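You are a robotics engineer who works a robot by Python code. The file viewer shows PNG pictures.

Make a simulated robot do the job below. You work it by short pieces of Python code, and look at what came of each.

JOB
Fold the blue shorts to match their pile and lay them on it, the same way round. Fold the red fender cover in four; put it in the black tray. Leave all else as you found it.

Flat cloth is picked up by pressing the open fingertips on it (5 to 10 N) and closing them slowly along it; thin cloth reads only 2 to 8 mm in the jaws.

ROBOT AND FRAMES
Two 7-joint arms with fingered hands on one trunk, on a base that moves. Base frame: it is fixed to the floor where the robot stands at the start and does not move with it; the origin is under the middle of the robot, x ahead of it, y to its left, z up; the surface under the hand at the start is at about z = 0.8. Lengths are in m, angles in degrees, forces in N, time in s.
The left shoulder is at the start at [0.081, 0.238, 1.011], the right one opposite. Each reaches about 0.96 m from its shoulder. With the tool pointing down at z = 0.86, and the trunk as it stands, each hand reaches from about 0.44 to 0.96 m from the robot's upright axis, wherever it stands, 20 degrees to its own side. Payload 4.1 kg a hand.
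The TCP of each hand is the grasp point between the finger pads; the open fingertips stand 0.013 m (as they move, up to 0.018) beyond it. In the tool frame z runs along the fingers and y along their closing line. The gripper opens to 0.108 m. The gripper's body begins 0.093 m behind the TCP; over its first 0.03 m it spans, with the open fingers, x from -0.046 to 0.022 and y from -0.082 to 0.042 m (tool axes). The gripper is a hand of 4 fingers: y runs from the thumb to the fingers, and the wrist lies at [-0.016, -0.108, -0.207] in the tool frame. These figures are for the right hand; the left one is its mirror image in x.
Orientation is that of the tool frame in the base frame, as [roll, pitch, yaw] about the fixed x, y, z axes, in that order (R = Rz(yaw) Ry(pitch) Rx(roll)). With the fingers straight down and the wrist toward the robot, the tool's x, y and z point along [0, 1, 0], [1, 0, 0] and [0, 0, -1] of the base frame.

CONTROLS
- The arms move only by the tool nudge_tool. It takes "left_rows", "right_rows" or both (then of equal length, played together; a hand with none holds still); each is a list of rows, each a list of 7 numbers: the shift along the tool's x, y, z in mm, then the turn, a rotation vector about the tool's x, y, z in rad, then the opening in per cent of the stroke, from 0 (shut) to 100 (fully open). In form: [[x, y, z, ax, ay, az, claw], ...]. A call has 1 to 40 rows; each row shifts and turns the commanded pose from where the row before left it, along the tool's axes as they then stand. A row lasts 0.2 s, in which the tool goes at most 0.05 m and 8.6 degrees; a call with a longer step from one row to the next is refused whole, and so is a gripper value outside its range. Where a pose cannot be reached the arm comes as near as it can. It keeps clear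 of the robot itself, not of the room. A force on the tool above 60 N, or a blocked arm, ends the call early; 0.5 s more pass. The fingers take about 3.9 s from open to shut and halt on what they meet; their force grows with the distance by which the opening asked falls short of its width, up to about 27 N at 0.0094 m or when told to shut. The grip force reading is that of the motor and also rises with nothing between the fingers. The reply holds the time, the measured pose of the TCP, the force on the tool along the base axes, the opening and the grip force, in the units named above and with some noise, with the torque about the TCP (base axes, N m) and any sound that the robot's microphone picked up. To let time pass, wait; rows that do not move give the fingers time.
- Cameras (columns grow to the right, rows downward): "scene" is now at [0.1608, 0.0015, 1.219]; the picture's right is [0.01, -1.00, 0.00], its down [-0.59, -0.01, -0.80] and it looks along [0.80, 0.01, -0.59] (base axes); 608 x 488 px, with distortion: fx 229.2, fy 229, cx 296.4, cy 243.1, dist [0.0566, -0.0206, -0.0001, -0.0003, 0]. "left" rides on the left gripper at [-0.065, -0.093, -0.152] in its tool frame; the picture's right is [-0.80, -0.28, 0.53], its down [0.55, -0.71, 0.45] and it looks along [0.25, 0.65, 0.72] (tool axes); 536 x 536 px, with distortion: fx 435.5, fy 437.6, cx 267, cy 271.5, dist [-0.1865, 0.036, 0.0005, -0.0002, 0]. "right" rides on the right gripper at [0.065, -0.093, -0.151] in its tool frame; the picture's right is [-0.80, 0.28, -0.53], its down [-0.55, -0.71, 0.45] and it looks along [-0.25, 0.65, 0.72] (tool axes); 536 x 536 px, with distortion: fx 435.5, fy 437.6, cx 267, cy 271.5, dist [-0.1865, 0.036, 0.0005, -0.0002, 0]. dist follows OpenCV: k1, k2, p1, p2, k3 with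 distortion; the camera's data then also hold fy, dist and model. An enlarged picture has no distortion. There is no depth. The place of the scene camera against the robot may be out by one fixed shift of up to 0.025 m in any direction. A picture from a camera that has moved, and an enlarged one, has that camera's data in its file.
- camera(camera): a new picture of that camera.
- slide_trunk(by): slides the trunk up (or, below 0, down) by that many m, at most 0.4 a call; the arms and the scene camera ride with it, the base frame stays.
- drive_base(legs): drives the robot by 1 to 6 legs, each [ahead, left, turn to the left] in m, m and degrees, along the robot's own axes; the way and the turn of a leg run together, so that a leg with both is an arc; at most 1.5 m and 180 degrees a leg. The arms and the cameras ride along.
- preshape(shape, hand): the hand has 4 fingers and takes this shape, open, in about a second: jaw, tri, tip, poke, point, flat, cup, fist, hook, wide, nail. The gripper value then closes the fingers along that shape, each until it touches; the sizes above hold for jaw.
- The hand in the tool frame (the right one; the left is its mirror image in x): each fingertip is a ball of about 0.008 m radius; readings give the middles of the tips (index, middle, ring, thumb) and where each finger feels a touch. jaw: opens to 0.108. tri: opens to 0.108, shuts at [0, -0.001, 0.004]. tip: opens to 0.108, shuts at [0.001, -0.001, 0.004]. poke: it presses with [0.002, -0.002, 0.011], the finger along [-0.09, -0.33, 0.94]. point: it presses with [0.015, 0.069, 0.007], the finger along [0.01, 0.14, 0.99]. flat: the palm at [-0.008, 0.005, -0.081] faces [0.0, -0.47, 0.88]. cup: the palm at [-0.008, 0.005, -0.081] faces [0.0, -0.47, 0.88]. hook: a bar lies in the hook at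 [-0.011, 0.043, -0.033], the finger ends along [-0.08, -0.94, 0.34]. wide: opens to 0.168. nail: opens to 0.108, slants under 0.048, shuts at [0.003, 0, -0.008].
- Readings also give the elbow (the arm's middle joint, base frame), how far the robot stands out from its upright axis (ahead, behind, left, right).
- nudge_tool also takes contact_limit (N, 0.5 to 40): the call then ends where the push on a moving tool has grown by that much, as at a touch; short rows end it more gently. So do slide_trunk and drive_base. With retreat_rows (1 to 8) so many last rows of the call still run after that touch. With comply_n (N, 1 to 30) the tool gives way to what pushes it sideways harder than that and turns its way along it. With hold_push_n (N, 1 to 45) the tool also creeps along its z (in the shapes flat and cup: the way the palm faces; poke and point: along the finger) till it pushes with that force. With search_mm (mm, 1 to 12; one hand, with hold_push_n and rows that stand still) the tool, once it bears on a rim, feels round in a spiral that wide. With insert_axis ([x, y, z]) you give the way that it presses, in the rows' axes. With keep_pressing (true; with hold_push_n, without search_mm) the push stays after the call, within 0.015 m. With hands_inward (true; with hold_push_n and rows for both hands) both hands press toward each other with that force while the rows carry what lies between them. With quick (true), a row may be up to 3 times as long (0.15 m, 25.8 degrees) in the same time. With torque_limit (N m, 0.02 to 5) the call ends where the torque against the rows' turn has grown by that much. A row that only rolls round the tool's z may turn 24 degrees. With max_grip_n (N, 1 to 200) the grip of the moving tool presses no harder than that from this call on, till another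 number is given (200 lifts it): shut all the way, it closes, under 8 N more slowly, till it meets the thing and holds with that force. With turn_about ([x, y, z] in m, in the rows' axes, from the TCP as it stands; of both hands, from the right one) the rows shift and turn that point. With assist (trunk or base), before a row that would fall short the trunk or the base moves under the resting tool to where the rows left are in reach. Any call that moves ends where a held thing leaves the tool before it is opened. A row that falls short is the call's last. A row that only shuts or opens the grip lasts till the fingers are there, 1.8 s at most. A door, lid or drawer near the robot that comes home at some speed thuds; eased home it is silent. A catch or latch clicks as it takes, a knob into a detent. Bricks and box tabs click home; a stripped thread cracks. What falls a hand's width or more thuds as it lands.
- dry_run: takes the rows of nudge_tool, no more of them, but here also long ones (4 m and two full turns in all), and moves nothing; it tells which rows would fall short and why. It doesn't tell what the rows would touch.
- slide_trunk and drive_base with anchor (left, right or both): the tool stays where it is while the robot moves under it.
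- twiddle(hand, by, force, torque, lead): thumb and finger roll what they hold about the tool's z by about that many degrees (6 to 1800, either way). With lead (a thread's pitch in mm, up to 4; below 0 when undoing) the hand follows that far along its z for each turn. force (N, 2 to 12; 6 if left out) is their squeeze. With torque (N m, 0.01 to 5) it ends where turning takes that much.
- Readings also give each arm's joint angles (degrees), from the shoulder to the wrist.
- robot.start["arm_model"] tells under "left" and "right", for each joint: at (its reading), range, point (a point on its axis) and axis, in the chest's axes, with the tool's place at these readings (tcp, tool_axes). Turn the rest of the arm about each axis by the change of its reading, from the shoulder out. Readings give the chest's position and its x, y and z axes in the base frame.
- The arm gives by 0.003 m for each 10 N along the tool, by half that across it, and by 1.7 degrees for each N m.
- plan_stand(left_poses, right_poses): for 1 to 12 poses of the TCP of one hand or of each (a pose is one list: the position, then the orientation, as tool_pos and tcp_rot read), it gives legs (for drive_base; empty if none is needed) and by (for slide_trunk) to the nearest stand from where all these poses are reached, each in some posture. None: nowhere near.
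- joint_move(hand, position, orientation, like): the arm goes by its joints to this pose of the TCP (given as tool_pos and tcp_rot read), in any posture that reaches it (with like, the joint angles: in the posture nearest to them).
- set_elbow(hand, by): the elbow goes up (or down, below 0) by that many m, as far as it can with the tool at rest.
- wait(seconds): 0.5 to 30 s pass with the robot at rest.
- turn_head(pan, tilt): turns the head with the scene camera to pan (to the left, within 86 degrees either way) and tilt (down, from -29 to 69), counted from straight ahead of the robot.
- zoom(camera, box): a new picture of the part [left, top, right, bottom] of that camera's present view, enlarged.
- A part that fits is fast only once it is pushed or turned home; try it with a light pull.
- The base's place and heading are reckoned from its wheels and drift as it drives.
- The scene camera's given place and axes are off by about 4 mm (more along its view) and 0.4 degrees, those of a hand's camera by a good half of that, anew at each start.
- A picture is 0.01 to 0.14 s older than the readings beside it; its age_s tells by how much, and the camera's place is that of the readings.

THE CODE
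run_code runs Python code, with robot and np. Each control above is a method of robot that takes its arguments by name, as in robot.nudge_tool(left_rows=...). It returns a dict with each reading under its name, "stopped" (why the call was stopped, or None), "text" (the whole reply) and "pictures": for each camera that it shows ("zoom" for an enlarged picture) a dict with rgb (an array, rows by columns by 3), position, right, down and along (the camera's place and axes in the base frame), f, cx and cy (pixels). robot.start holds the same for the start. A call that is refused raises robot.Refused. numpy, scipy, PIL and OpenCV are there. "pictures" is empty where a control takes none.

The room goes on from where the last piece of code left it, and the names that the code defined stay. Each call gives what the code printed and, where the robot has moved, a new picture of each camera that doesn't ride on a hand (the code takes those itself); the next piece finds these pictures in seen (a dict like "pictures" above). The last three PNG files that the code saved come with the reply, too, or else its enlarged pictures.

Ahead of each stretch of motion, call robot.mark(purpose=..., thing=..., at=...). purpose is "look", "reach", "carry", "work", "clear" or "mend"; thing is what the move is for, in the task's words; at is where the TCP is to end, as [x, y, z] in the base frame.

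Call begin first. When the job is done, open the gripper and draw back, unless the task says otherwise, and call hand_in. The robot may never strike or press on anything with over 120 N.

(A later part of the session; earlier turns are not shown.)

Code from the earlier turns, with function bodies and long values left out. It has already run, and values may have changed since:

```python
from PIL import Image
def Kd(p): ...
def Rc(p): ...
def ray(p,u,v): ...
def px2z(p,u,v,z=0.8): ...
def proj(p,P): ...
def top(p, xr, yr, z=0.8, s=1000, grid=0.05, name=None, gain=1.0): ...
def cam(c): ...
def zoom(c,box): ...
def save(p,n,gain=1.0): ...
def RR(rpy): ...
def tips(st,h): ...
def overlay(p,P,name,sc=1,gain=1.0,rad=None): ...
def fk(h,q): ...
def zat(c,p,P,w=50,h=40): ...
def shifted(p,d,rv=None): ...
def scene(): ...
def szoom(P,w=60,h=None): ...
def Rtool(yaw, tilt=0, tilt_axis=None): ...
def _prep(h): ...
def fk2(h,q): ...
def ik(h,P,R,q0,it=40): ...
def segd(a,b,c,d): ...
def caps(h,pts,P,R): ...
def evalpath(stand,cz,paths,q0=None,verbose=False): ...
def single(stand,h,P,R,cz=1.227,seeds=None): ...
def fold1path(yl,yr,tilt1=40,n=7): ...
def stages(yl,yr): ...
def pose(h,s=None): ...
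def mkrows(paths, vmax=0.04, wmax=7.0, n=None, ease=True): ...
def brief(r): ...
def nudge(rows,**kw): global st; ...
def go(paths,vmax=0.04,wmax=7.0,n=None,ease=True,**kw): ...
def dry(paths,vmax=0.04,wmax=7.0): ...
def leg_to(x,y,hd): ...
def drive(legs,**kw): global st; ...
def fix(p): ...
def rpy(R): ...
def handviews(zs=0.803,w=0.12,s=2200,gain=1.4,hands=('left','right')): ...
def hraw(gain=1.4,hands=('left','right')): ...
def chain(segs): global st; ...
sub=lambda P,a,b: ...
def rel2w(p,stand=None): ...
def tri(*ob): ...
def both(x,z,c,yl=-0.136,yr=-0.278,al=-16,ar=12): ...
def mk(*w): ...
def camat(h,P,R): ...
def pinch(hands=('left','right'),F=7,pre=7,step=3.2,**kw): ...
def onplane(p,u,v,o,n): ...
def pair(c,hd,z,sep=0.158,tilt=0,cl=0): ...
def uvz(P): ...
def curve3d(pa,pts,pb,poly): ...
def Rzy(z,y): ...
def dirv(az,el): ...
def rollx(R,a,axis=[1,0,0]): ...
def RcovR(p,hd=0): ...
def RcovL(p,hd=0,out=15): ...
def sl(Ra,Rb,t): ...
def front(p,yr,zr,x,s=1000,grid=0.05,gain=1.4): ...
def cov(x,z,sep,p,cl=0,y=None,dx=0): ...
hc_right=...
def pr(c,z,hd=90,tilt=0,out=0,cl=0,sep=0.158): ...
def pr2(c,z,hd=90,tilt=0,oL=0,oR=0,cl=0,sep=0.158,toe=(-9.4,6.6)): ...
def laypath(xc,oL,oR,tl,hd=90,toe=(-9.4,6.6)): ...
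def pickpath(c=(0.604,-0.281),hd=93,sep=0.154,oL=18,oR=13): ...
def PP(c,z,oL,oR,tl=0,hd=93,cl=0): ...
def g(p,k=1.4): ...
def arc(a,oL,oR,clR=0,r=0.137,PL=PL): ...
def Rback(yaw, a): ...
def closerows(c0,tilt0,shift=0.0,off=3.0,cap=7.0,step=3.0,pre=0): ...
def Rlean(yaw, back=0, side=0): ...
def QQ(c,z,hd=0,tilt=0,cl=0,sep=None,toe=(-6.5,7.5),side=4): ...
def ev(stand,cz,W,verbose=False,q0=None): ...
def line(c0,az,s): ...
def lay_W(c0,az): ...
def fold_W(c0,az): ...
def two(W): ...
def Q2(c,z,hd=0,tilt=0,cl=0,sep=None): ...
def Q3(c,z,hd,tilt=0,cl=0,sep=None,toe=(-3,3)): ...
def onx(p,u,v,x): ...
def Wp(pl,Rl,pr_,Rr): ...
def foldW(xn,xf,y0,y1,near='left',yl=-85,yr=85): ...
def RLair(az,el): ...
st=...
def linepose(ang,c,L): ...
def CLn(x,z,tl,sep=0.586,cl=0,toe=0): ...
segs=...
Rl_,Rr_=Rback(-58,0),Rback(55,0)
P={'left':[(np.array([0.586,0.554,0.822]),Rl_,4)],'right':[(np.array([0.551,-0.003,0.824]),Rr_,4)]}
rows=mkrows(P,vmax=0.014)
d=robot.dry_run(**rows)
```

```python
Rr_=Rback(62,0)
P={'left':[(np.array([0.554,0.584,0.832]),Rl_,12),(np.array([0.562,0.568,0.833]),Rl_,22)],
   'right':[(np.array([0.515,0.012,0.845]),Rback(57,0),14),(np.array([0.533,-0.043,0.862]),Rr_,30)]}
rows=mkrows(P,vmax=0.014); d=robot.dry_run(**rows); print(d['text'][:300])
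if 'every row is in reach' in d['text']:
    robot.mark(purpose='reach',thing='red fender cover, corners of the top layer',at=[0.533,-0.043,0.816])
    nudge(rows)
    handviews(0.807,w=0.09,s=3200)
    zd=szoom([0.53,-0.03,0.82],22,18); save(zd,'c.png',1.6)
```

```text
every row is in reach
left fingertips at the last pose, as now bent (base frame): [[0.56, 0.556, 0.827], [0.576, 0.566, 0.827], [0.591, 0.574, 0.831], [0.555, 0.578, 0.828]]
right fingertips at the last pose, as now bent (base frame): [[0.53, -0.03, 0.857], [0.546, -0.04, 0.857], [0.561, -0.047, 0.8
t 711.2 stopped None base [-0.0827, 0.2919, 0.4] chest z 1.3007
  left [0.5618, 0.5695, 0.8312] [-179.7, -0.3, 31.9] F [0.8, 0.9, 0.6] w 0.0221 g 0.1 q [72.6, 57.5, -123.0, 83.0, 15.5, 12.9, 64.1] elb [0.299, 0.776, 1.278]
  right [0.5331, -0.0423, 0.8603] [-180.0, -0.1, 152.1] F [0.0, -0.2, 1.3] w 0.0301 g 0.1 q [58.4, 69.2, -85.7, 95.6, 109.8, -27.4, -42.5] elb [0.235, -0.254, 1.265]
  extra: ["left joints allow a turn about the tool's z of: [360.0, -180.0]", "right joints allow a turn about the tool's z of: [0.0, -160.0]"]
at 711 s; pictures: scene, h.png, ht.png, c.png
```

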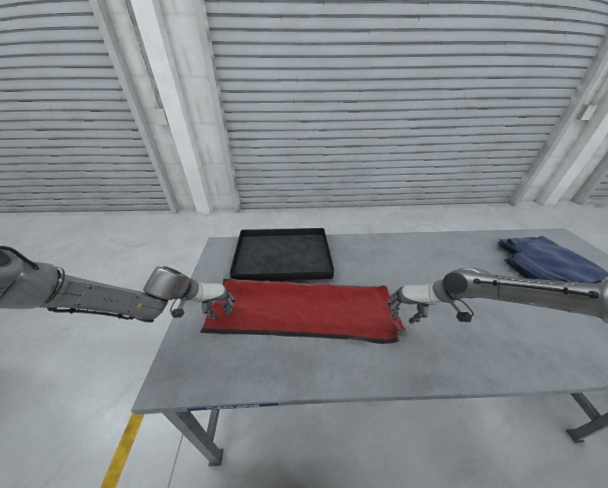

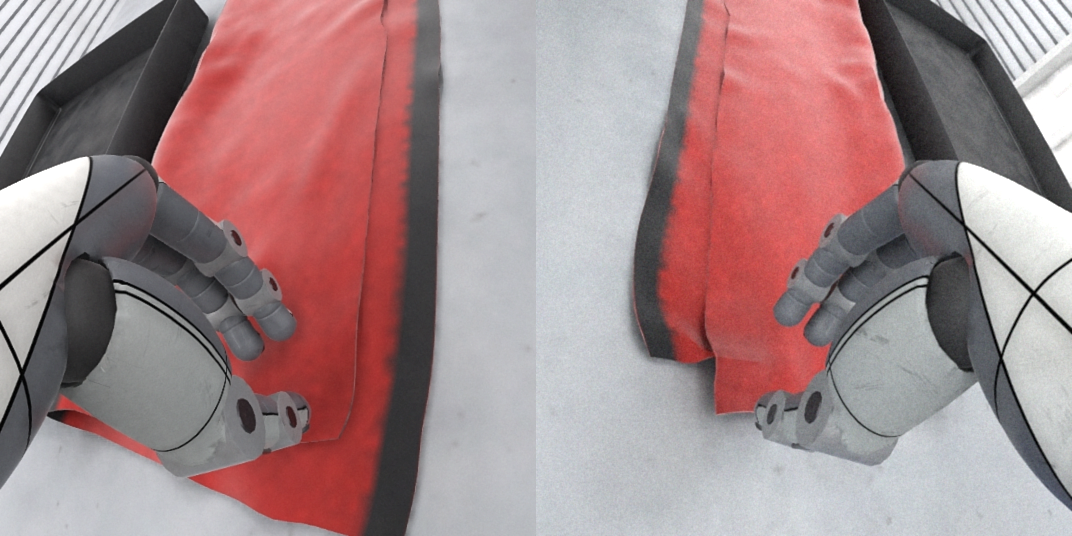

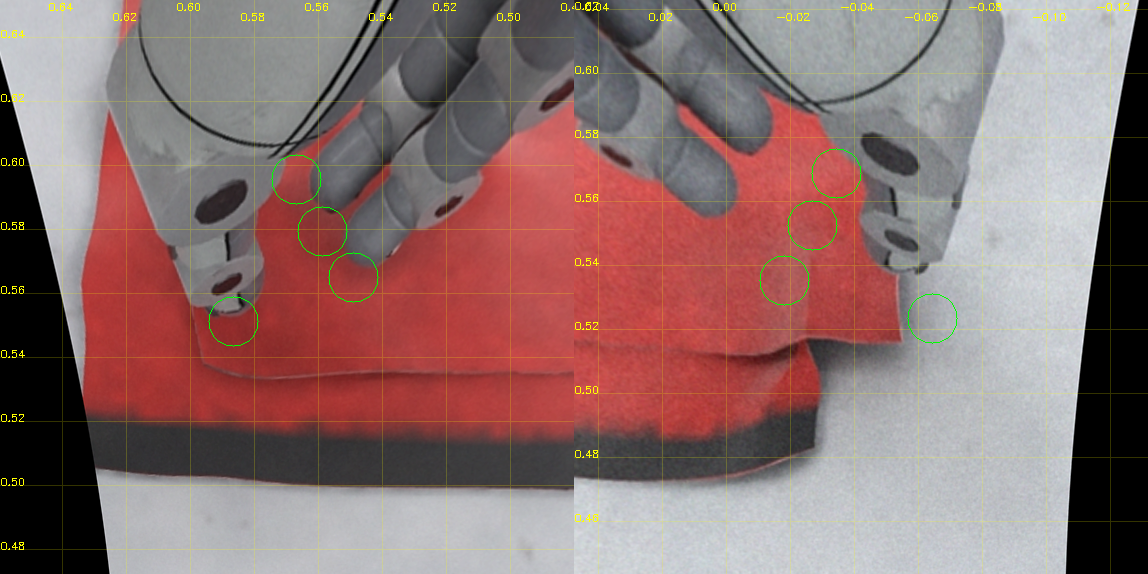

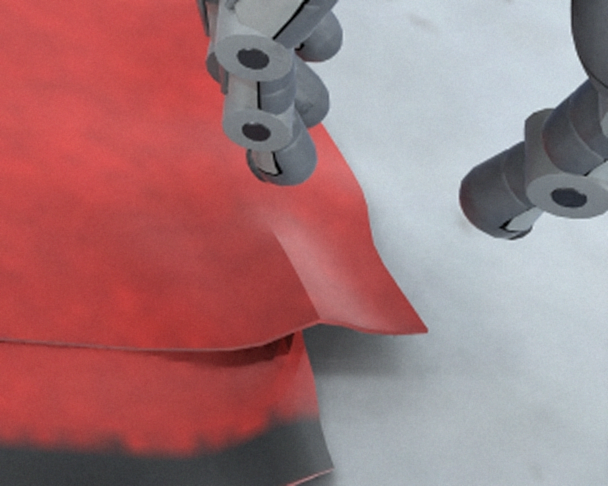

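```python
print('corner',tri((hc_right,180,413),(zd,427,331)),'arch',tri((hc_right,179,357),(zd,320,320)),'band corner',tri((hc_right,114,357),(zd,333,468)))
zr=zoom('right',[90,290,290,490]); save(zr,'a.png',1.5)
for u,v in ((373,245),(362,190),(400,290)):
    print((u,v),[px2z(zd,u,v,zz).round(3).tolist() for zz in (0.805,0.815,0.825)])
```

```text
corner (array([ 0.5147, -0.055 ,  0.8093]), [1.6, 3.6]) arch (array([ 0.5144, -0.0276,  0.8134]), [0.5, 1.2]) band corner (array([ 0.4851, -0.0249,  0.7972]), [1.3, 3.0])
(373, 245) [[0.541, -0.052, 0.805], [0.534, -0.047, 0.815], [0.528, -0.042, 0.825]]
(362, 190) [[0.557, -0.055, 0.805], [0.55, -0.05, 0.815], [0.543, -0.045, 0.825]]
(400, 290) [[0.528, -0.055, 0.805], [0.521, -0.049, 0.815], [0.515, -0.044, 0.825]]
at 711 s; pictures: a.png
```

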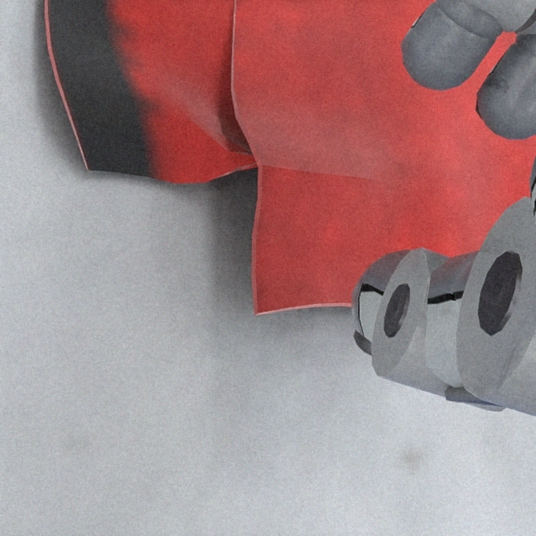

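```python
Rr_=Rback(64,5)
P={'left':[(np.array([0.562,0.569,0.819]),Rl_,22)],
   'right':[(np.array([0.532,-0.050,0.821]),Rr_,23)]}
rows=mkrows(P,vmax=0.012); d=robot.dry_run(**rows); print(d['text'][:300])
if 'every row is in reach' in d['text']:
    nudge(rows)
    robot.mark(purpose='work',thing='red fender cover, matching the edges',at=[0.537,-0.039,0.814])
    rl=closerows(22,0,0.0,off=0.8,cap=2,step=2.6,pre=8); rr=closerows(23,5,0.010,off=2.0,cap=7,step=2.6,pre=8); print(len(rl),len(rr))
    nudge({'left_rows':rl,'right_rows':rr},hold_push_n=5,max_grip_n=18)
    print(st['left_fingertips'],st['right_fingertips'])
    zl=zoom('left',[190,260,410,480]); zr=zoom('right',[126,260,346,480])
    Image.fromarray(np.hstack([g(zl,1.4),g(zr,1.5)])).save('a.png')
```

```text
every row is in reach
left fingertips at the last pose, as now bent (base frame): [[0.565, 0.549, 0.814], [0.581, 0.558, 0.815], [0.596, 0.567, 0.819], [0.552, 0.587, 0.816]]
right fingertips at the last pose, as now bent (base frame): [[0.534, -0.026, 0.819], [0.551, -0.034, 0.819], [0.567, -0.042,
t 712.8 stopped None base [-0.0827, 0.2919, 0.4] chest z 1.3007
  left [0.5616, 0.5682, 0.8197] [179.8, 0.0, 31.9] F [-0.4, 0.0, 0.9] w 0.0221 g 0.0 q [70.7, 56.6, -121.7, 81.3, 15.9, 13.4, 63.2] elb [0.299, 0.775, 1.266]
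  right [0.5314, -0.0504, 0.8213] [175.3, -0.2, 154.1] F [-0.2, 0.4, 0.7] w 0.0256 g 0.0 q [48.5, 65.8, -74.9, 87.4, 119.5, -31.0, -60.2] elb [0.222, -0.2521, 1.217]
  extra: ["left joints allow a turn about the tool's z of: [90.0, -190.0]", "right joints allow a turn about the tool's z of: [10.0, -150.0]"]
19 19
t 717.1 stopped None base [-0.0827, 0.2919, 0.4] chest z 1.3007
  left [0.563, 0.5684, 0.8125] [177.5, -0.1, 32.4] F [0.3, 1.7, 5.4] w 0.0029 g 17.7 q [66.9, 57.0, -117.3, 80.2, 16.2, 13.7, 60.6] elb [0.29, 0.781, 1.249]
  right [0.5366, -0.0406, 0.8134] [173.2, 0.1, 154.3] F [-0.8, -0.2, 4.3] w 0.0058 g 17.6 q [46.5, 63.8, -72.0, 85.3, 120.8, -31.4, -63.2] elb [0.222, -0.247, 1.202]
  extra: ['left_mean force: [-0.15, 1.21, 5.41]', 'right_mean force: [-1.3, -0.48, 5.07]', "left joints allow a turn about the tool's z of: [90.0, -190.0]", "right joints allow a turn about the tool's z of: [10.0, -140.0]"]
[[-0.0093, 0.0077, 0.003], [0.0101, 0.0048, 0.0019], [0.0288, 0.0051, 0.0007], [-0.0027, -0.0016, 0.0004]] [[0.0075, 0.0107, 0.0041], [-0.0106, 0.0068, 0.0029], [-0.0268, 0.0063, 0.0012], [0.0013, -0.0029, -0.0004]]
at 717 s; pictures: scene, a.png
```

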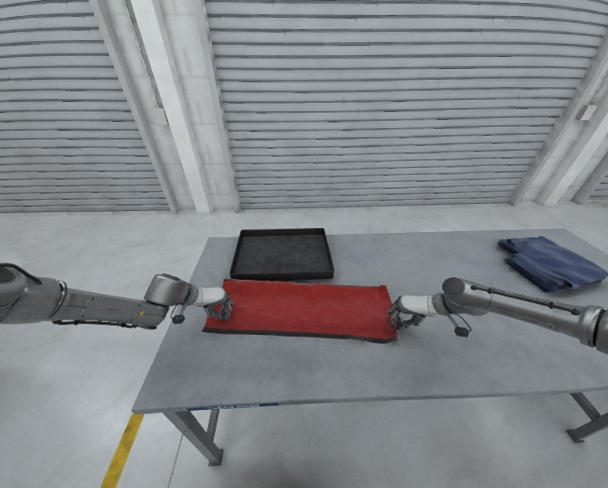

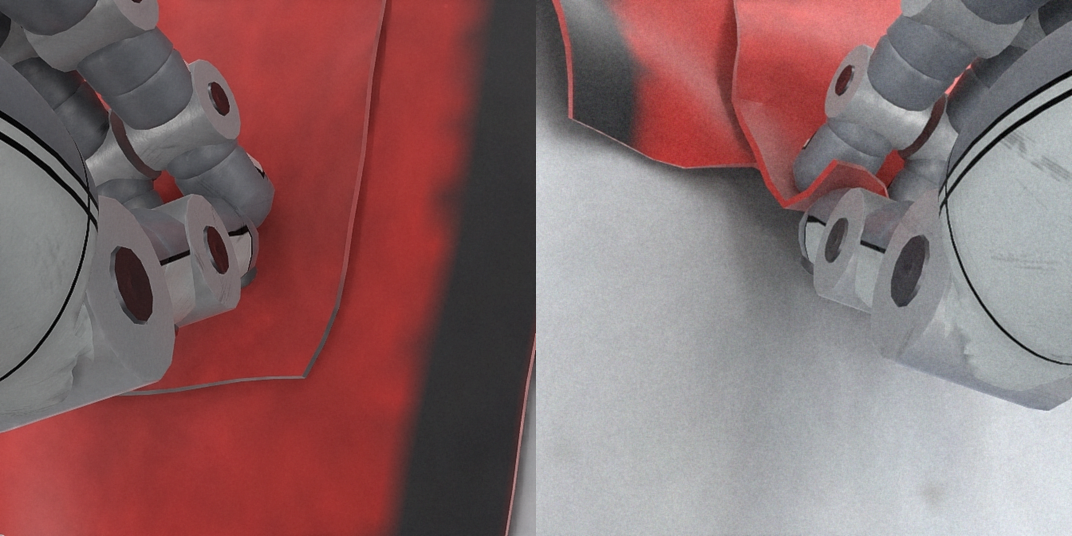

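```python
Rl_=Rback(-70,1)
robot.mark(purpose='mend',thing='red fender cover, corner of the top layer missed',at=[0.566,0.553,0.814])
rows=chain([({'left':[(np.array([0.563,0.567,0.828]),Rback(-60,1),6)]},dict(n=2,ease=False)),({'left':[(np.array([0.565,0.555,0.828]),Rl_,50)]},dict(n=9,ease=False)),({'left':[(np.array([0.565,0.554,0.819]),Rl_,50)]},dict(n=2,ease=False))])
nudge(rows)
nudge({'left_rows':closerows(50,1,0.006,off=1.5,cap=4,step=3,pre=7)},hold_push_n=7,max_grip_n=18)
print(st['left_fingertips'],st['right_fingertips'])
zl=zoom('left',[190,240,450,500]); save(zl,'a.png',1.5)
zd=szoom([0.56,0.57,0.82],26,21); save(zd,'c.png',1.6)
```

```text
t 720.2 stopped None base [-0.0827, 0.2919, 0.4] chest z 1.3007
  left [0.5637, 0.5543, 0.8174] [179.2, 0.2, 19.9] F [0.0, 0.0, 1.2] w 0.0522 g 0.1 q [72.5, 52.4, -125.5, 74.3, 13.0, 24.9, 60.0] elb [0.316, 0.753, 1.263]
  right [0.5367, -0.0404, 0.8137] [173.2, 0.0, 154.3] F [-1.3, 0.0, 5.2] w 0.0026 g 18.0 q [46.5, 63.9, -72.0, 85.4, 120.8, -31.4, -63.2] elb [0.222, -0.248, 1.203]
  extra: ["left joints allow a turn about the tool's z of: [80.0, -200.0]"]
t 725.9 stopped None base [-0.0827, 0.2919, 0.4] chest z 1.3007
  left [0.5667, 0.5479, 0.8121] [176.2, 0.1, 19.9] F [-0.3, 2.4, 7.7] w 0.0109 g 17.9 q [69.4, 52.3, -121.9, 72.7, 14.1, 26.2, 57.2] elb [0.311, 0.756, 1.247]
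  right [0.5366, -0.0404, 0.8138] [173.1, 0.0, 154.3] F [-0.5, -0.1, 4.8] w 0.0026 g 18.2 q [46.5, 63.8, -72.0, 85.3, 120.8, -31.4, -63.2] elb [0.222, -0.247, 1.2019]
  extra: ['left_mean force: [-1.07, 2.74, 8.32]', 'right_mean force: [-0.5, -0.1, 5.06]', "left joints allow a turn about the tool's z of: [70.0, -200.0]"]
[[-0.0098, 0.0122, 0.0036], [0.0102, 0.0112, 0.0036], [0.0279, 0.0094, -0.0008], [-0.0018, -0.0051, -0.0001]] [[0.0075, 0.0107, 0.0041], [-0.0106, 0.0068, 0.0029], [-0.0266, 0.0033, 0.0017], [0.0017, -0.0019, 0.0009]]
at 726 s; pictures: scene, a.png, c.png
```

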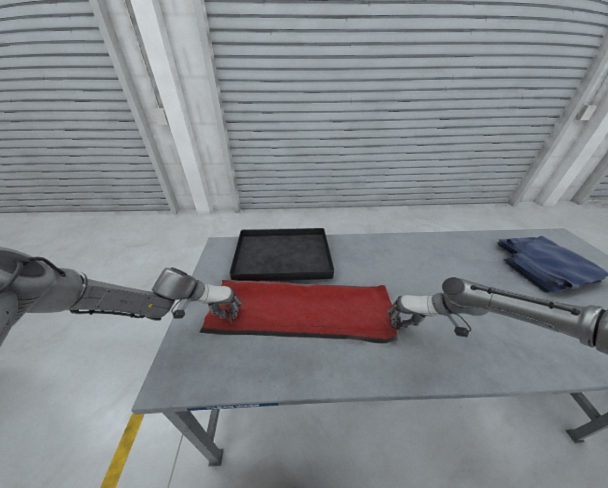

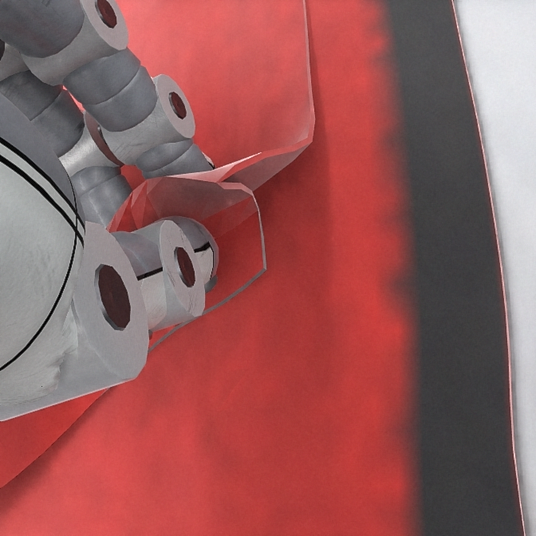

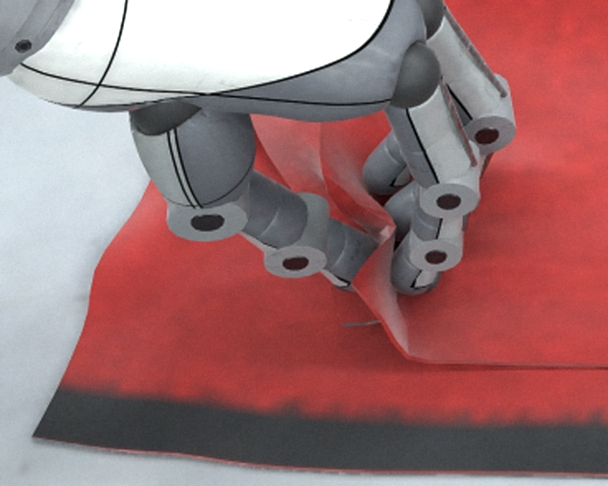

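```python
Pl,Rl=pose('left'); Pr,Rr=pose('right')
def offs(dx,dyl,dyr,dz): return ((Pl+[dx,dyl,dz],Rl,0),(Pr+[dx*1.05,dyr,dz],Rr,0))
W=[offs(0.012,0.005,0.005,0.055),offs(0.018,0.014,0.012,0.12),offs(-0.018,0.022,0.018,0.07),offs(-0.033,0.024,0.019,0.02)]
rows=mkrows(two(W),vmax=0.014); d=robot.dry_run(**rows); print(len(rows['left_rows']),d['text'][:300])
if 'every row is in reach' in d['text']:
    robot.mark(purpose='work',thing='red fender cover, matching the edges',at=W[-1][1][0].round(3).tolist())
    nudge(rows)
    z=szoom([0.60,0.29,0.83],150,120); 
    top(z,(0.42,0.82),(-0.13,0.70),z=0.808,s=1400,grid=0.05,name='b.png',gain=1.4)
    Image.fromarray(g(z,1.5)).resize((1216,976),Image.BICUBIC).save('a.png')
    hraw()
```

```text
22 every row is in reach
left fingertips at the last pose, as now bent (base frame): [[0.529, 0.558, 0.826], [0.547, 0.564, 0.827], [0.563, 0.573, 0.83], [0.53, 0.575, 0.829]]
right fingertips at the last pose, as now bent (base frame): [[0.499, -0.009, 0.829], [0.514, -0.02, 0.83], [0.528, -0.03, 0.83
t 730.8 stopped None base [-0.0827, 0.2919, 0.4] chest z 1.3006
  left [0.5335, 0.5719, 0.8295] [176.3, 0.1, 19.9] F [0.2, -0.8, 1.3] w 0.0102 g 18.2 q [69.4, 59.5, -120.7, 81.3, 10.4, 23.7, 56.9] elb [0.285, 0.79, 1.268]
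  right [0.5015, -0.0218, 0.8316] [173.3, 0.0, 154.2] F [0.1, 0.5, 0.6] w 0.001 g 17.9 q [48.6, 69.3, -78.4, 97.9, 114.4, -23.7, -53.1] elb [0.209, -0.265, 1.232]
  extra: ["left joints allow a turn about the tool's z of: [280.0, -190.0]", "right joints allow a turn about the tool's z of: [0.0, -170.0]"]
at 731 s; pictures: scene, b.png, a.png, h.png
```

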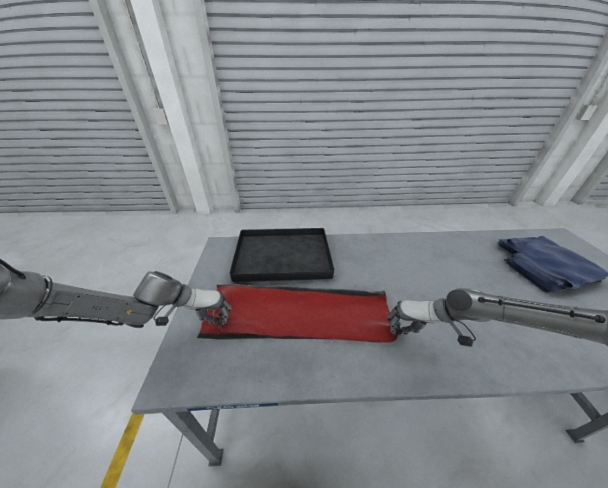

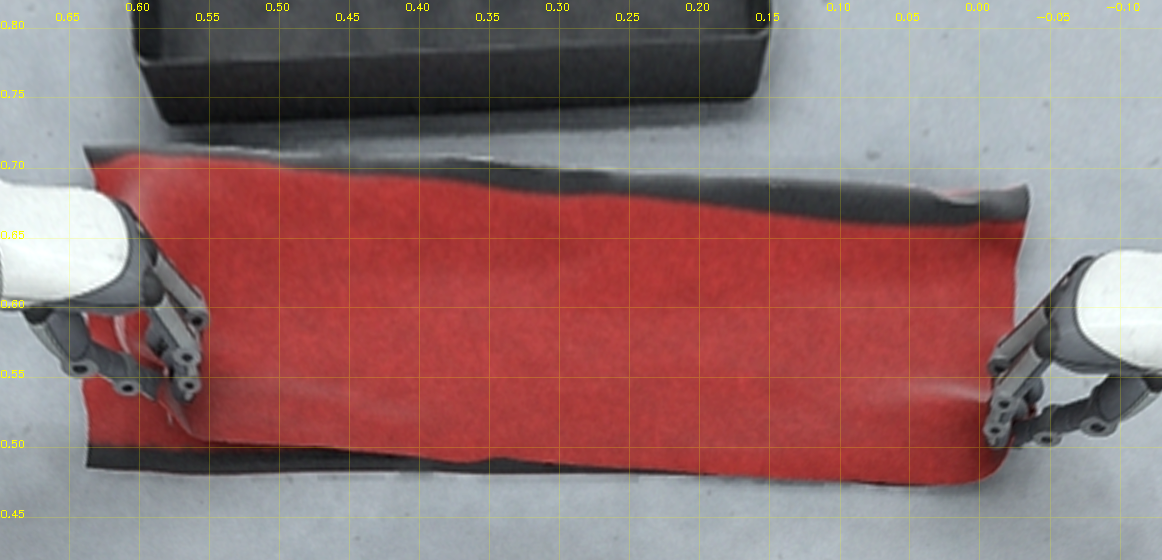

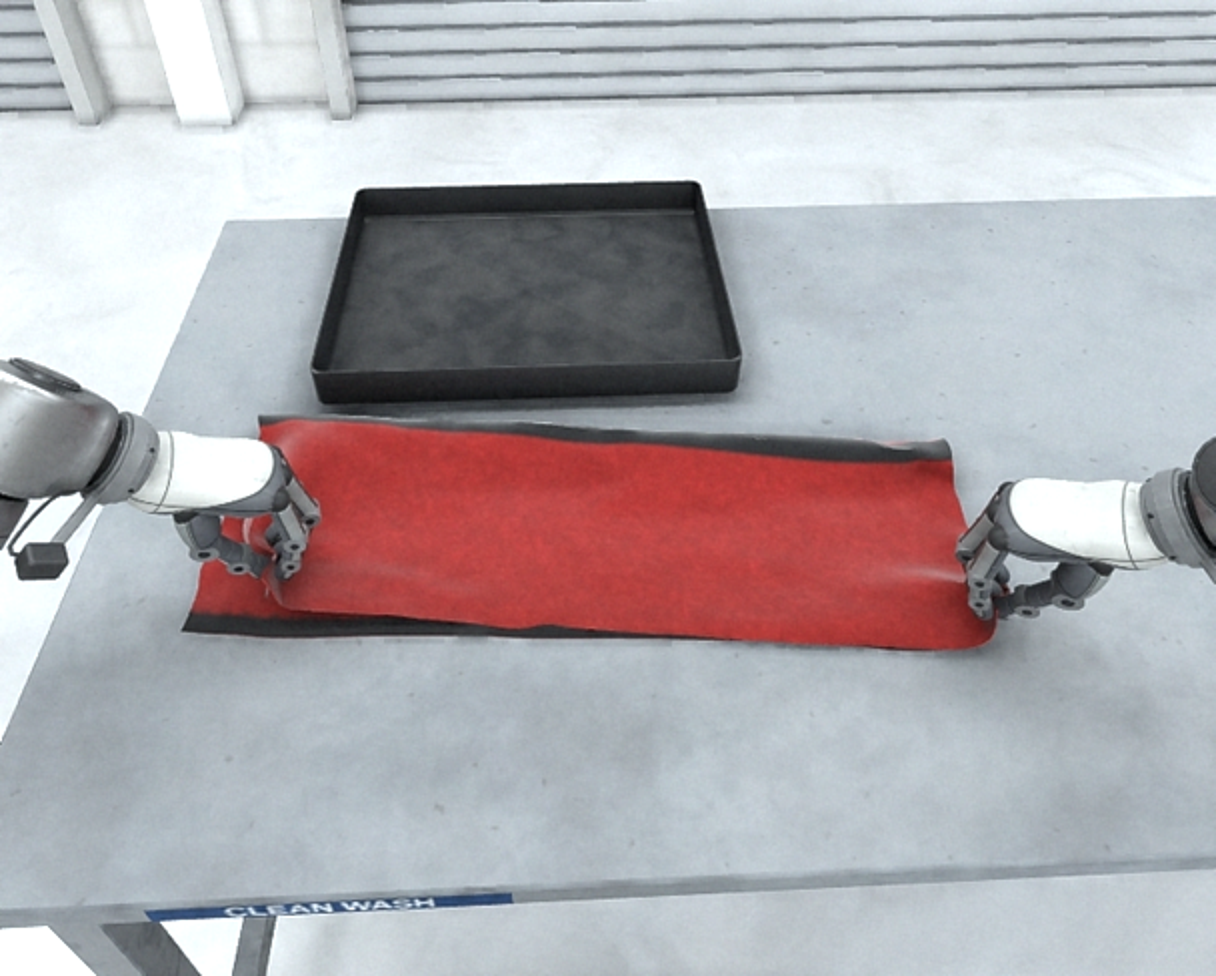

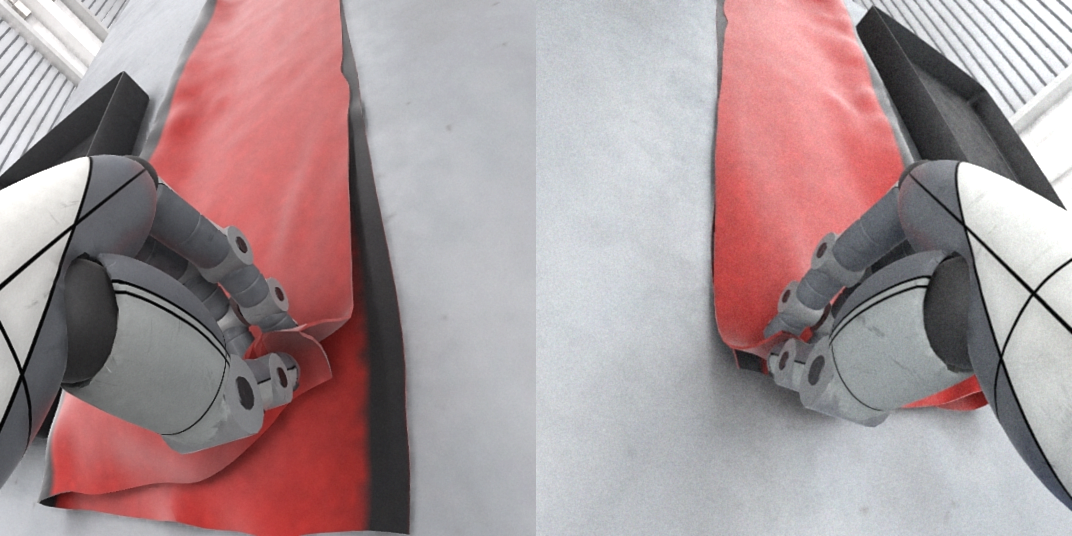

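```python
Pl,Rl=pose('left'); Pr,Rr=pose('right')
Rl2=Rback(-76,2)
P={'left':[(np.array([0.521,0.570,0.8165]),Rl2,0)],'right':[(np.array([0.501,-0.021,0.819]),Rr,0)]}
go(P,n=4)
yl=Rl2[:,1].copy(); yl[2]=0; yl/=np.linalg.norm(yl); yr=Rr[:,1].copy(); yr[2]=0; yr/=np.linalg.norm(yr)
Pl=np.array([0.521,0.570,0.8155]); Pr=np.array([0.501,-0.021,0.820])
segs=[({'left':[(Pl-yl*0.016,Rl2,32)],'right':[(Pr-yr*0.015,Rback(64,3),32)]},dict(n=8,ease=False)),
      ({'left':[(Pl-yl*0.027,Rl2,52)],'right':[(Pr-yr*0.015+[-0.004,-0.028,0.001],Rback(66,0),32)]},dict(n=5,ease=False)),
      ({'left':[(Pl-yl*0.031+[0,0,0.022],Rl2,52)],'right':[(Pr-yr*0.015+[0.0,-0.04,0.06],Rback(68,0),32)]},dict(n=4))]
rows=chain(segs); d=robot.dry_run(**rows); print(len(rows['left_rows']),d['text'][:300])
if 'every row is in reach' in d['text']:
    robot.mark(purpose='clear',thing='red fender cover',at=[0.495,-0.075,0.88])
    nudge(rows)
    z=szoom([0.60,0.29,0.83],150,120); 
    top(z,(0.42,0.82),(-0.13,0.70),z=0.808,s=1400,grid=0.05,name='b.png',gain=1.4)
    handviews(0.807,w=0.11,s=2600)
```

```text
rows 4
t 732.1 stopped None base [-0.0827, 0.2919, 0.4] chest z 1.3007
  left [0.5208, 0.5698, 0.8163] [178.0, 0.0, 14.0] F [0.4, -0.3, 1.3] w 0.0102 g 18.0 q [70.0, 57.6, -123.3, 79.6, 7.8, 26.6, 55.4] elb [0.293, 0.781, 1.265]
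  right [0.5011, -0.0211, 0.8195] [173.3, 0.0, 154.2] F [-1.1, -0.5, 0.2] w 0.0006 g 17.9 q [47.4, 68.1, -77.7, 96.5, 114.4, -23.6, -54.2] elb [0.21, -0.262, 1.222]
  extra: ["left joints allow a turn about the tool's z of: [280.0, -190.0]", "right joints allow a turn about the tool's z of: [0.0, -160.0]"]
17 every row is in reach
left fingertips at the last pose, as now bent (base frame): [[0.508, 0.587, 0.834], [0.526, 0.591, 0.835], [0.543, 0.6, 0.838], [0.511, 0.604, 0.838]]
right fingertips at the last pose, as now bent (base frame): [[0.491, -0.063, 0.875], [0.507, -0.074, 0.877], [0.521, -0.082, 0
t 736.0 stopped None base [-0.0827, 0.2919, 0.4] chest z 1.3018
  left [0.5135, 0.6004, 0.838] [178.0, 0.1, 14.0] F [-0.3, 0.1, 1.0] w 0.056 g 0.1 q [71.5, 61.8, -124.4, 81.2, 6.5, 29.2, 55.4] elb [0.279, 0.799, 1.285]
  right [0.494, -0.0747, 0.8797] [-180.0, -0.2, 157.8] F [-0.9, 0.2, -0.4] w 0.0326 g 0.0 q [53.2, 75.5, -78.5, 99.5, 114.9, -33.9, -53.5] elb [0.197, -0.279, 1.276]
  extra: ["left joints allow a turn about the tool's z of: [360.0, -190.0]", "right joints allow a turn about the tool's z of: [10.0, -160.0]"]
at 736 s; pictures: scene, b.png, h.png, ht.png
```

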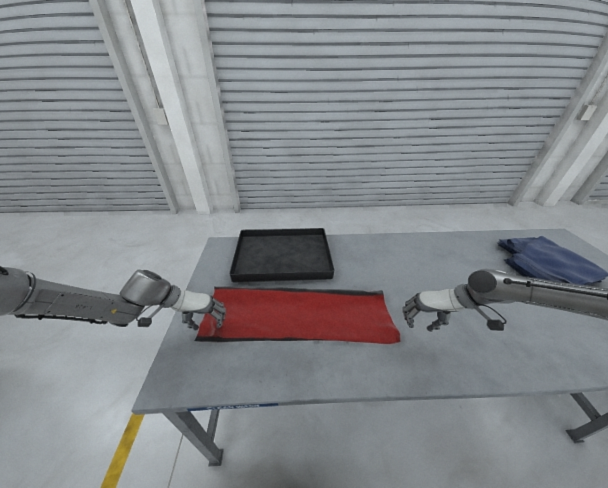

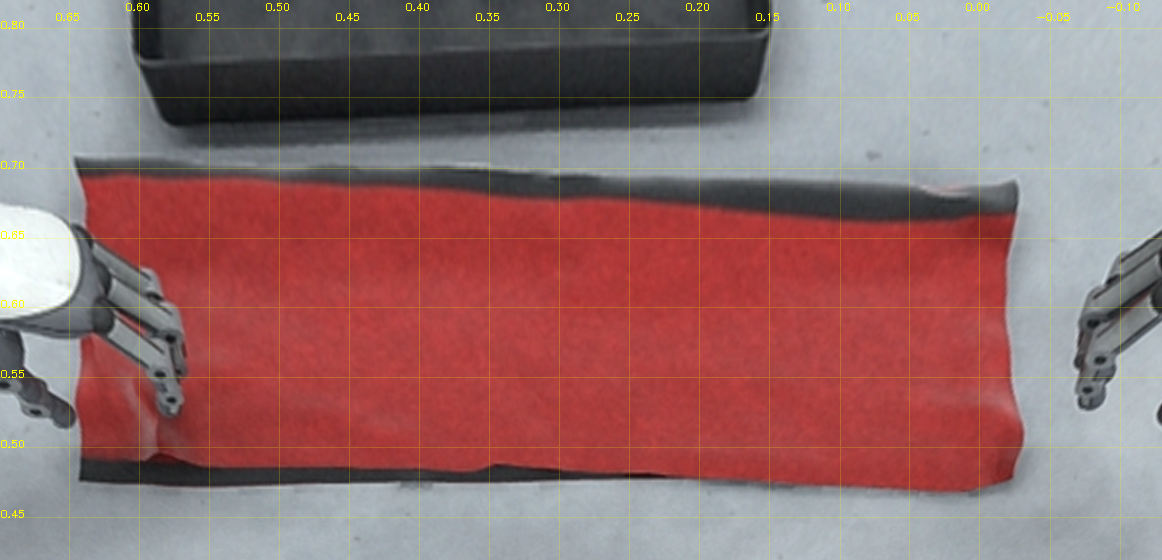

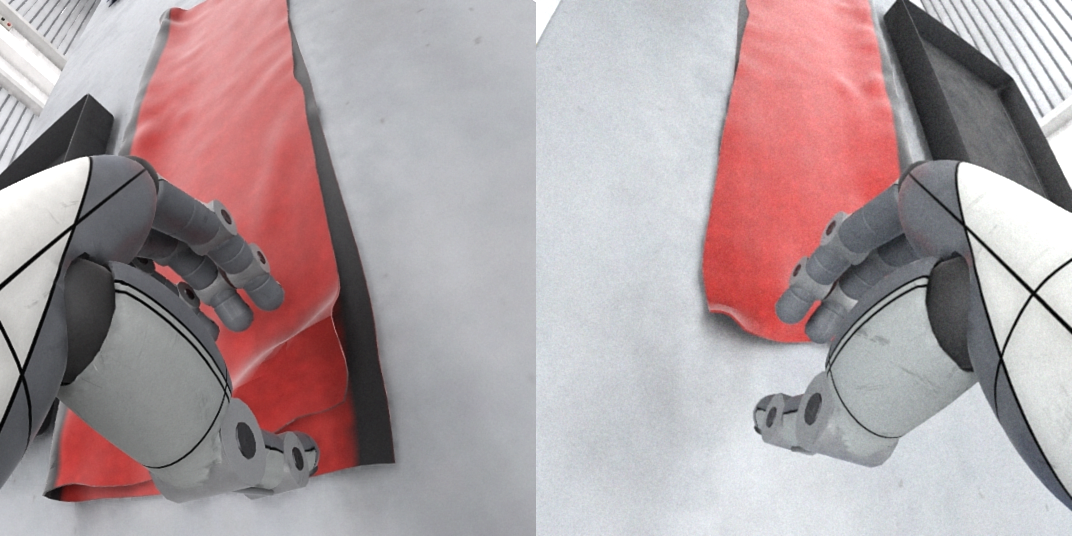

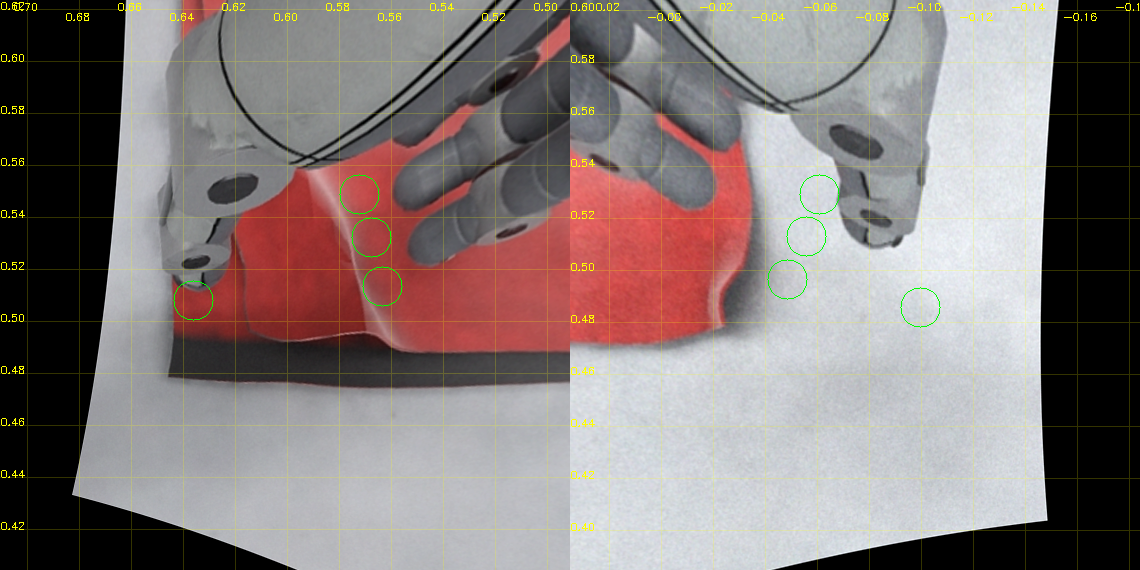

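```python
def FW(y,z,yl=-84,yr=80,cl=0,tl=0,tr=0,dsep=0):
    t=(0.60-y)/0.56
    return ((np.array([0.515-0.012*t-dsep/2,y,z]),Rback(yl,tl),cl),(np.array([0.665-0.012*t+dsep/2,y,z]),Rback(yr,tr),cl))
Wf=[FW(0.6,0.9),FW(0.6,0.815),FW(0.5,0.96),FW(0.4,1.02),FW(0.31,1.0),FW(0.2,0.935),FW(0.11,0.88),FW(0.04,0.83),FW(-0.03,0.83),FW(-0.03,0.9)]
for bx in(0.03,0.07,0.11):
  for by in(0.26,0.30,0.34,0.38):
    for cz in(1.12,1.2):
      q0={'left':np.radians(st['left_joint angles']),'right':np.radians(st['right_joint angles'])}
      w=ev((bx,by,0),cz,Wf)
      if w['err']<0.004: print(bx,by,cz,w)
```

```text
0.03 0.26 1.12 {'err': 0.0, 'lim': 0.907, 'aa': 0.049, 'body': 0.199}
0.03 0.3 1.12 {'err': 0.0, 'lim': 0.897, 'aa': 0.049, 'body': 0.221}
0.03 0.3 1.2 {'err': 0.0, 'lim': 0.885, 'aa': 0.049, 'body': 0.215}
0.03 0.34 1.12 {'err': 0.0, 'lim': 0.879, 'aa': 0.049, 'body': 0.202}
0.03 0.34 1.2 {'err': 0.0, 'lim': 0.869, 'aa': 0.049, 'body': 0.203}
0.03 0.38 1.12 {'err': 0.0, 'lim': 0.89, 'aa': 0.049, 'body': 0.183}
0.03 0.38 1.2 {'err': 0.0, 'lim': 0.951, 'aa': 0.049, 'body': 0.178}
0.07 0.26 1.12 {'err': 0.0, 'lim': 0.954, 'aa': 0.049, 'body': 0.183}
0.07 0.26 1.2 {'err': 0.0, 'lim': 0.936, 'aa': 0.049, 'body': 0.183}
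0.07 0.3 1.12 {'err': 0.0, 'lim': 0.927, 'aa': 0.049, 'body': 0.182}
0.07 0.3 1.2 {'err': 0.0, 'lim': 0.925, 'aa': 0.049, 'body': 0.182}
0.07 0.34 1.12 {'err': 0.0, 'lim': 0.917, 'aa': 0.049, 'body': 0.185}
0.07 0.34 1.2 {'err': 0.0, 'lim': 0.906, 'aa': 0.049, 'body': 0.185}
0.07 0.38 1.12 {'err': 0.0, 'lim': 0.902, 'aa': 0.049, 'body': 0.168}
0.07 0.38 1.2 {'err': 0.0, 'lim': 0.956, 'aa': 0.049, 'body': 0.167}
0.11 0.26 1.12 {'err': 0.0, 'lim': 0.948, 'aa': 0.049, 'body': 0.143}
0.11 0.3 1.12 {'err': 0.0, 'lim': 0.966, 'aa': 0.049, 'body': 0.142}
0.11 0.3 1.2 {'err': 0.0, 'lim': 0.986, 'aa': 0.049, 'body': 0.142}
0.11 0.34 1.12 {'err': 0.0, 'lim': 0.957, 'aa': 0.049, 'body': 0.146}
0.11 0.34 1.2 {'err': 0.0, 'lim': 0.93, 'aa': 0.049, 'body': 0.146}
0.11 0.38 1.12 {'err': 0.0, 'lim': 0.936, 'aa': 0.049, 'body': 0.145}
0.11 0.38 1.2 {'err': 0.0, 'lim': 0.957, 'aa': 0.049, 'body': 0.145}
at 736 s; pictures: none, as the robot has not moved
```

```python
robot.mark(purpose='reach',thing='red fender cover, left end',at=[0.665,0.603,0.82])
drive([leg_to(0.05,0.33,0)],anchor='left')
st=robot.slide_trunk(by=-0.11,anchor='both'); brief(st)
Pl,Rl=pose('left')
P={'left':[(Pl+[0,0.001,0.003],Rback(-78,2),48),(Pl+[0.001,0.002,0.003],Rback(-81,2),45),(np.array([0.515,0.603,0.84]),Rback(-84,2),44)],
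   'right':[(np.array([0.645,0.15,0.91]),Rback(72,0),36),(np.array([0.66,0.45,0.91]),Rback(77,0),40),(np.array([0.662,0.60,0.855]),Rback(80,2),44)]}
rows=mkrows(P,vmax=0.04); d=robot.dry_run(**rows); print(len(rows['left_rows']),d['text'][:400])
if 'every row is in reach' in d['text']:
    nudge(rows); handviews(0.807,w=0.10,s=2800)
    z=szoom([0.58,0.31,0.81],190,150); top(z,(0.42,0.82),(-0.13,0.70),z=0.808,s=1400,grid=0.05,name='b.png',gain=1.4)
```

```text
t 739.3 stopped None base [0.053, 0.3288, 0.2] chest z 1.3017
  left [0.5131, 0.6008, 0.8377] [178.0, 0.1, 14.2] F [0.8, 0.8, 0.3] w 0.056 g 0.0 q [63.9, 73.5, -119.4, 108.7, -0.4, 8.9, 52.0] elb [0.347, 0.888, 1.29]
  right [0.6252, -0.0404, 0.8793] [-180.0, -0.2, 157.5] F [0.1, -0.1, 1.6] w 0.0326 g 0.1 q [53.1, 75.4, -78.5, 99.4, 115.0, -34.0, -53.6] elb [0.327, -0.243, 1.275]
t 741.5 stopped None base [0.0529, 0.3287, 0.2] chest z 1.1924
  left [0.5123, 0.6007, 0.8384] [178.0, 0.1, 14.2] F [0.0, 0.4, 0.5] w 0.056 g 0.0 q [87.7, 80.9, -135.7, 118.5, -4.1, 12.1, 62.3] elb [0.334, 0.888, 1.281]
  right [0.6246, -0.0407, 0.8802] [-180.0, -0.2, 157.5] F [-0.9, -0.1, 0.2] w 0.0326 g 0.1 q [60.9, 83.9, -75.7, 107.4, 117.2, -41.1, -46.9] elb [0.302, -0.257, 1.226]
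21 every row is in reach
left fingertips at the last pose, as now bent (base frame): [[0.51, 0.567, 0.836], [0.529, 0.569, 0.836], [0.547, 0.571, 0.841], [0.515, 0.639, 0.835]]
right fingertips at the last pose, as now bent (base frame): [[0.659, 0.626, 0.851], [0.677, 0.623, 0.851], [0.694, 0.621, 0.854], [0.66, 0.574, 0.85]]
t 746.2 stopped None base [0.0528, 0.3287, 0.2] chest z 1.1915
  left [0.515, 0.6035, 0.839] [177.9, 0.2, 6.0] F [-0.1, -0.6, 1.4] w 0.0477 g 0.0 q [85.3, 80.1, -130.8, 112.7, -16.4, 21.8, 69.2] elb [0.338, 0.887, 1.273]
  right [0.6621, 0.6008, 0.8543] [178.0, 0.0, 169.9] F [-1.2, -0.3, 0.8] w 0.0458 g 0.0 q [81.5, 5.9, -83.3, 70.9, 80.7, -39.1, 1.8] elb [0.51, 0.18, 1.129]
  extra: ["left joints allow a turn about the tool's z of: [100.0, -160.0]", "right joints allow a turn about the tool's z of: [100.0, -30.0]"]
at 746 s; pictures: scene, h.png, ht.png, b.png
```

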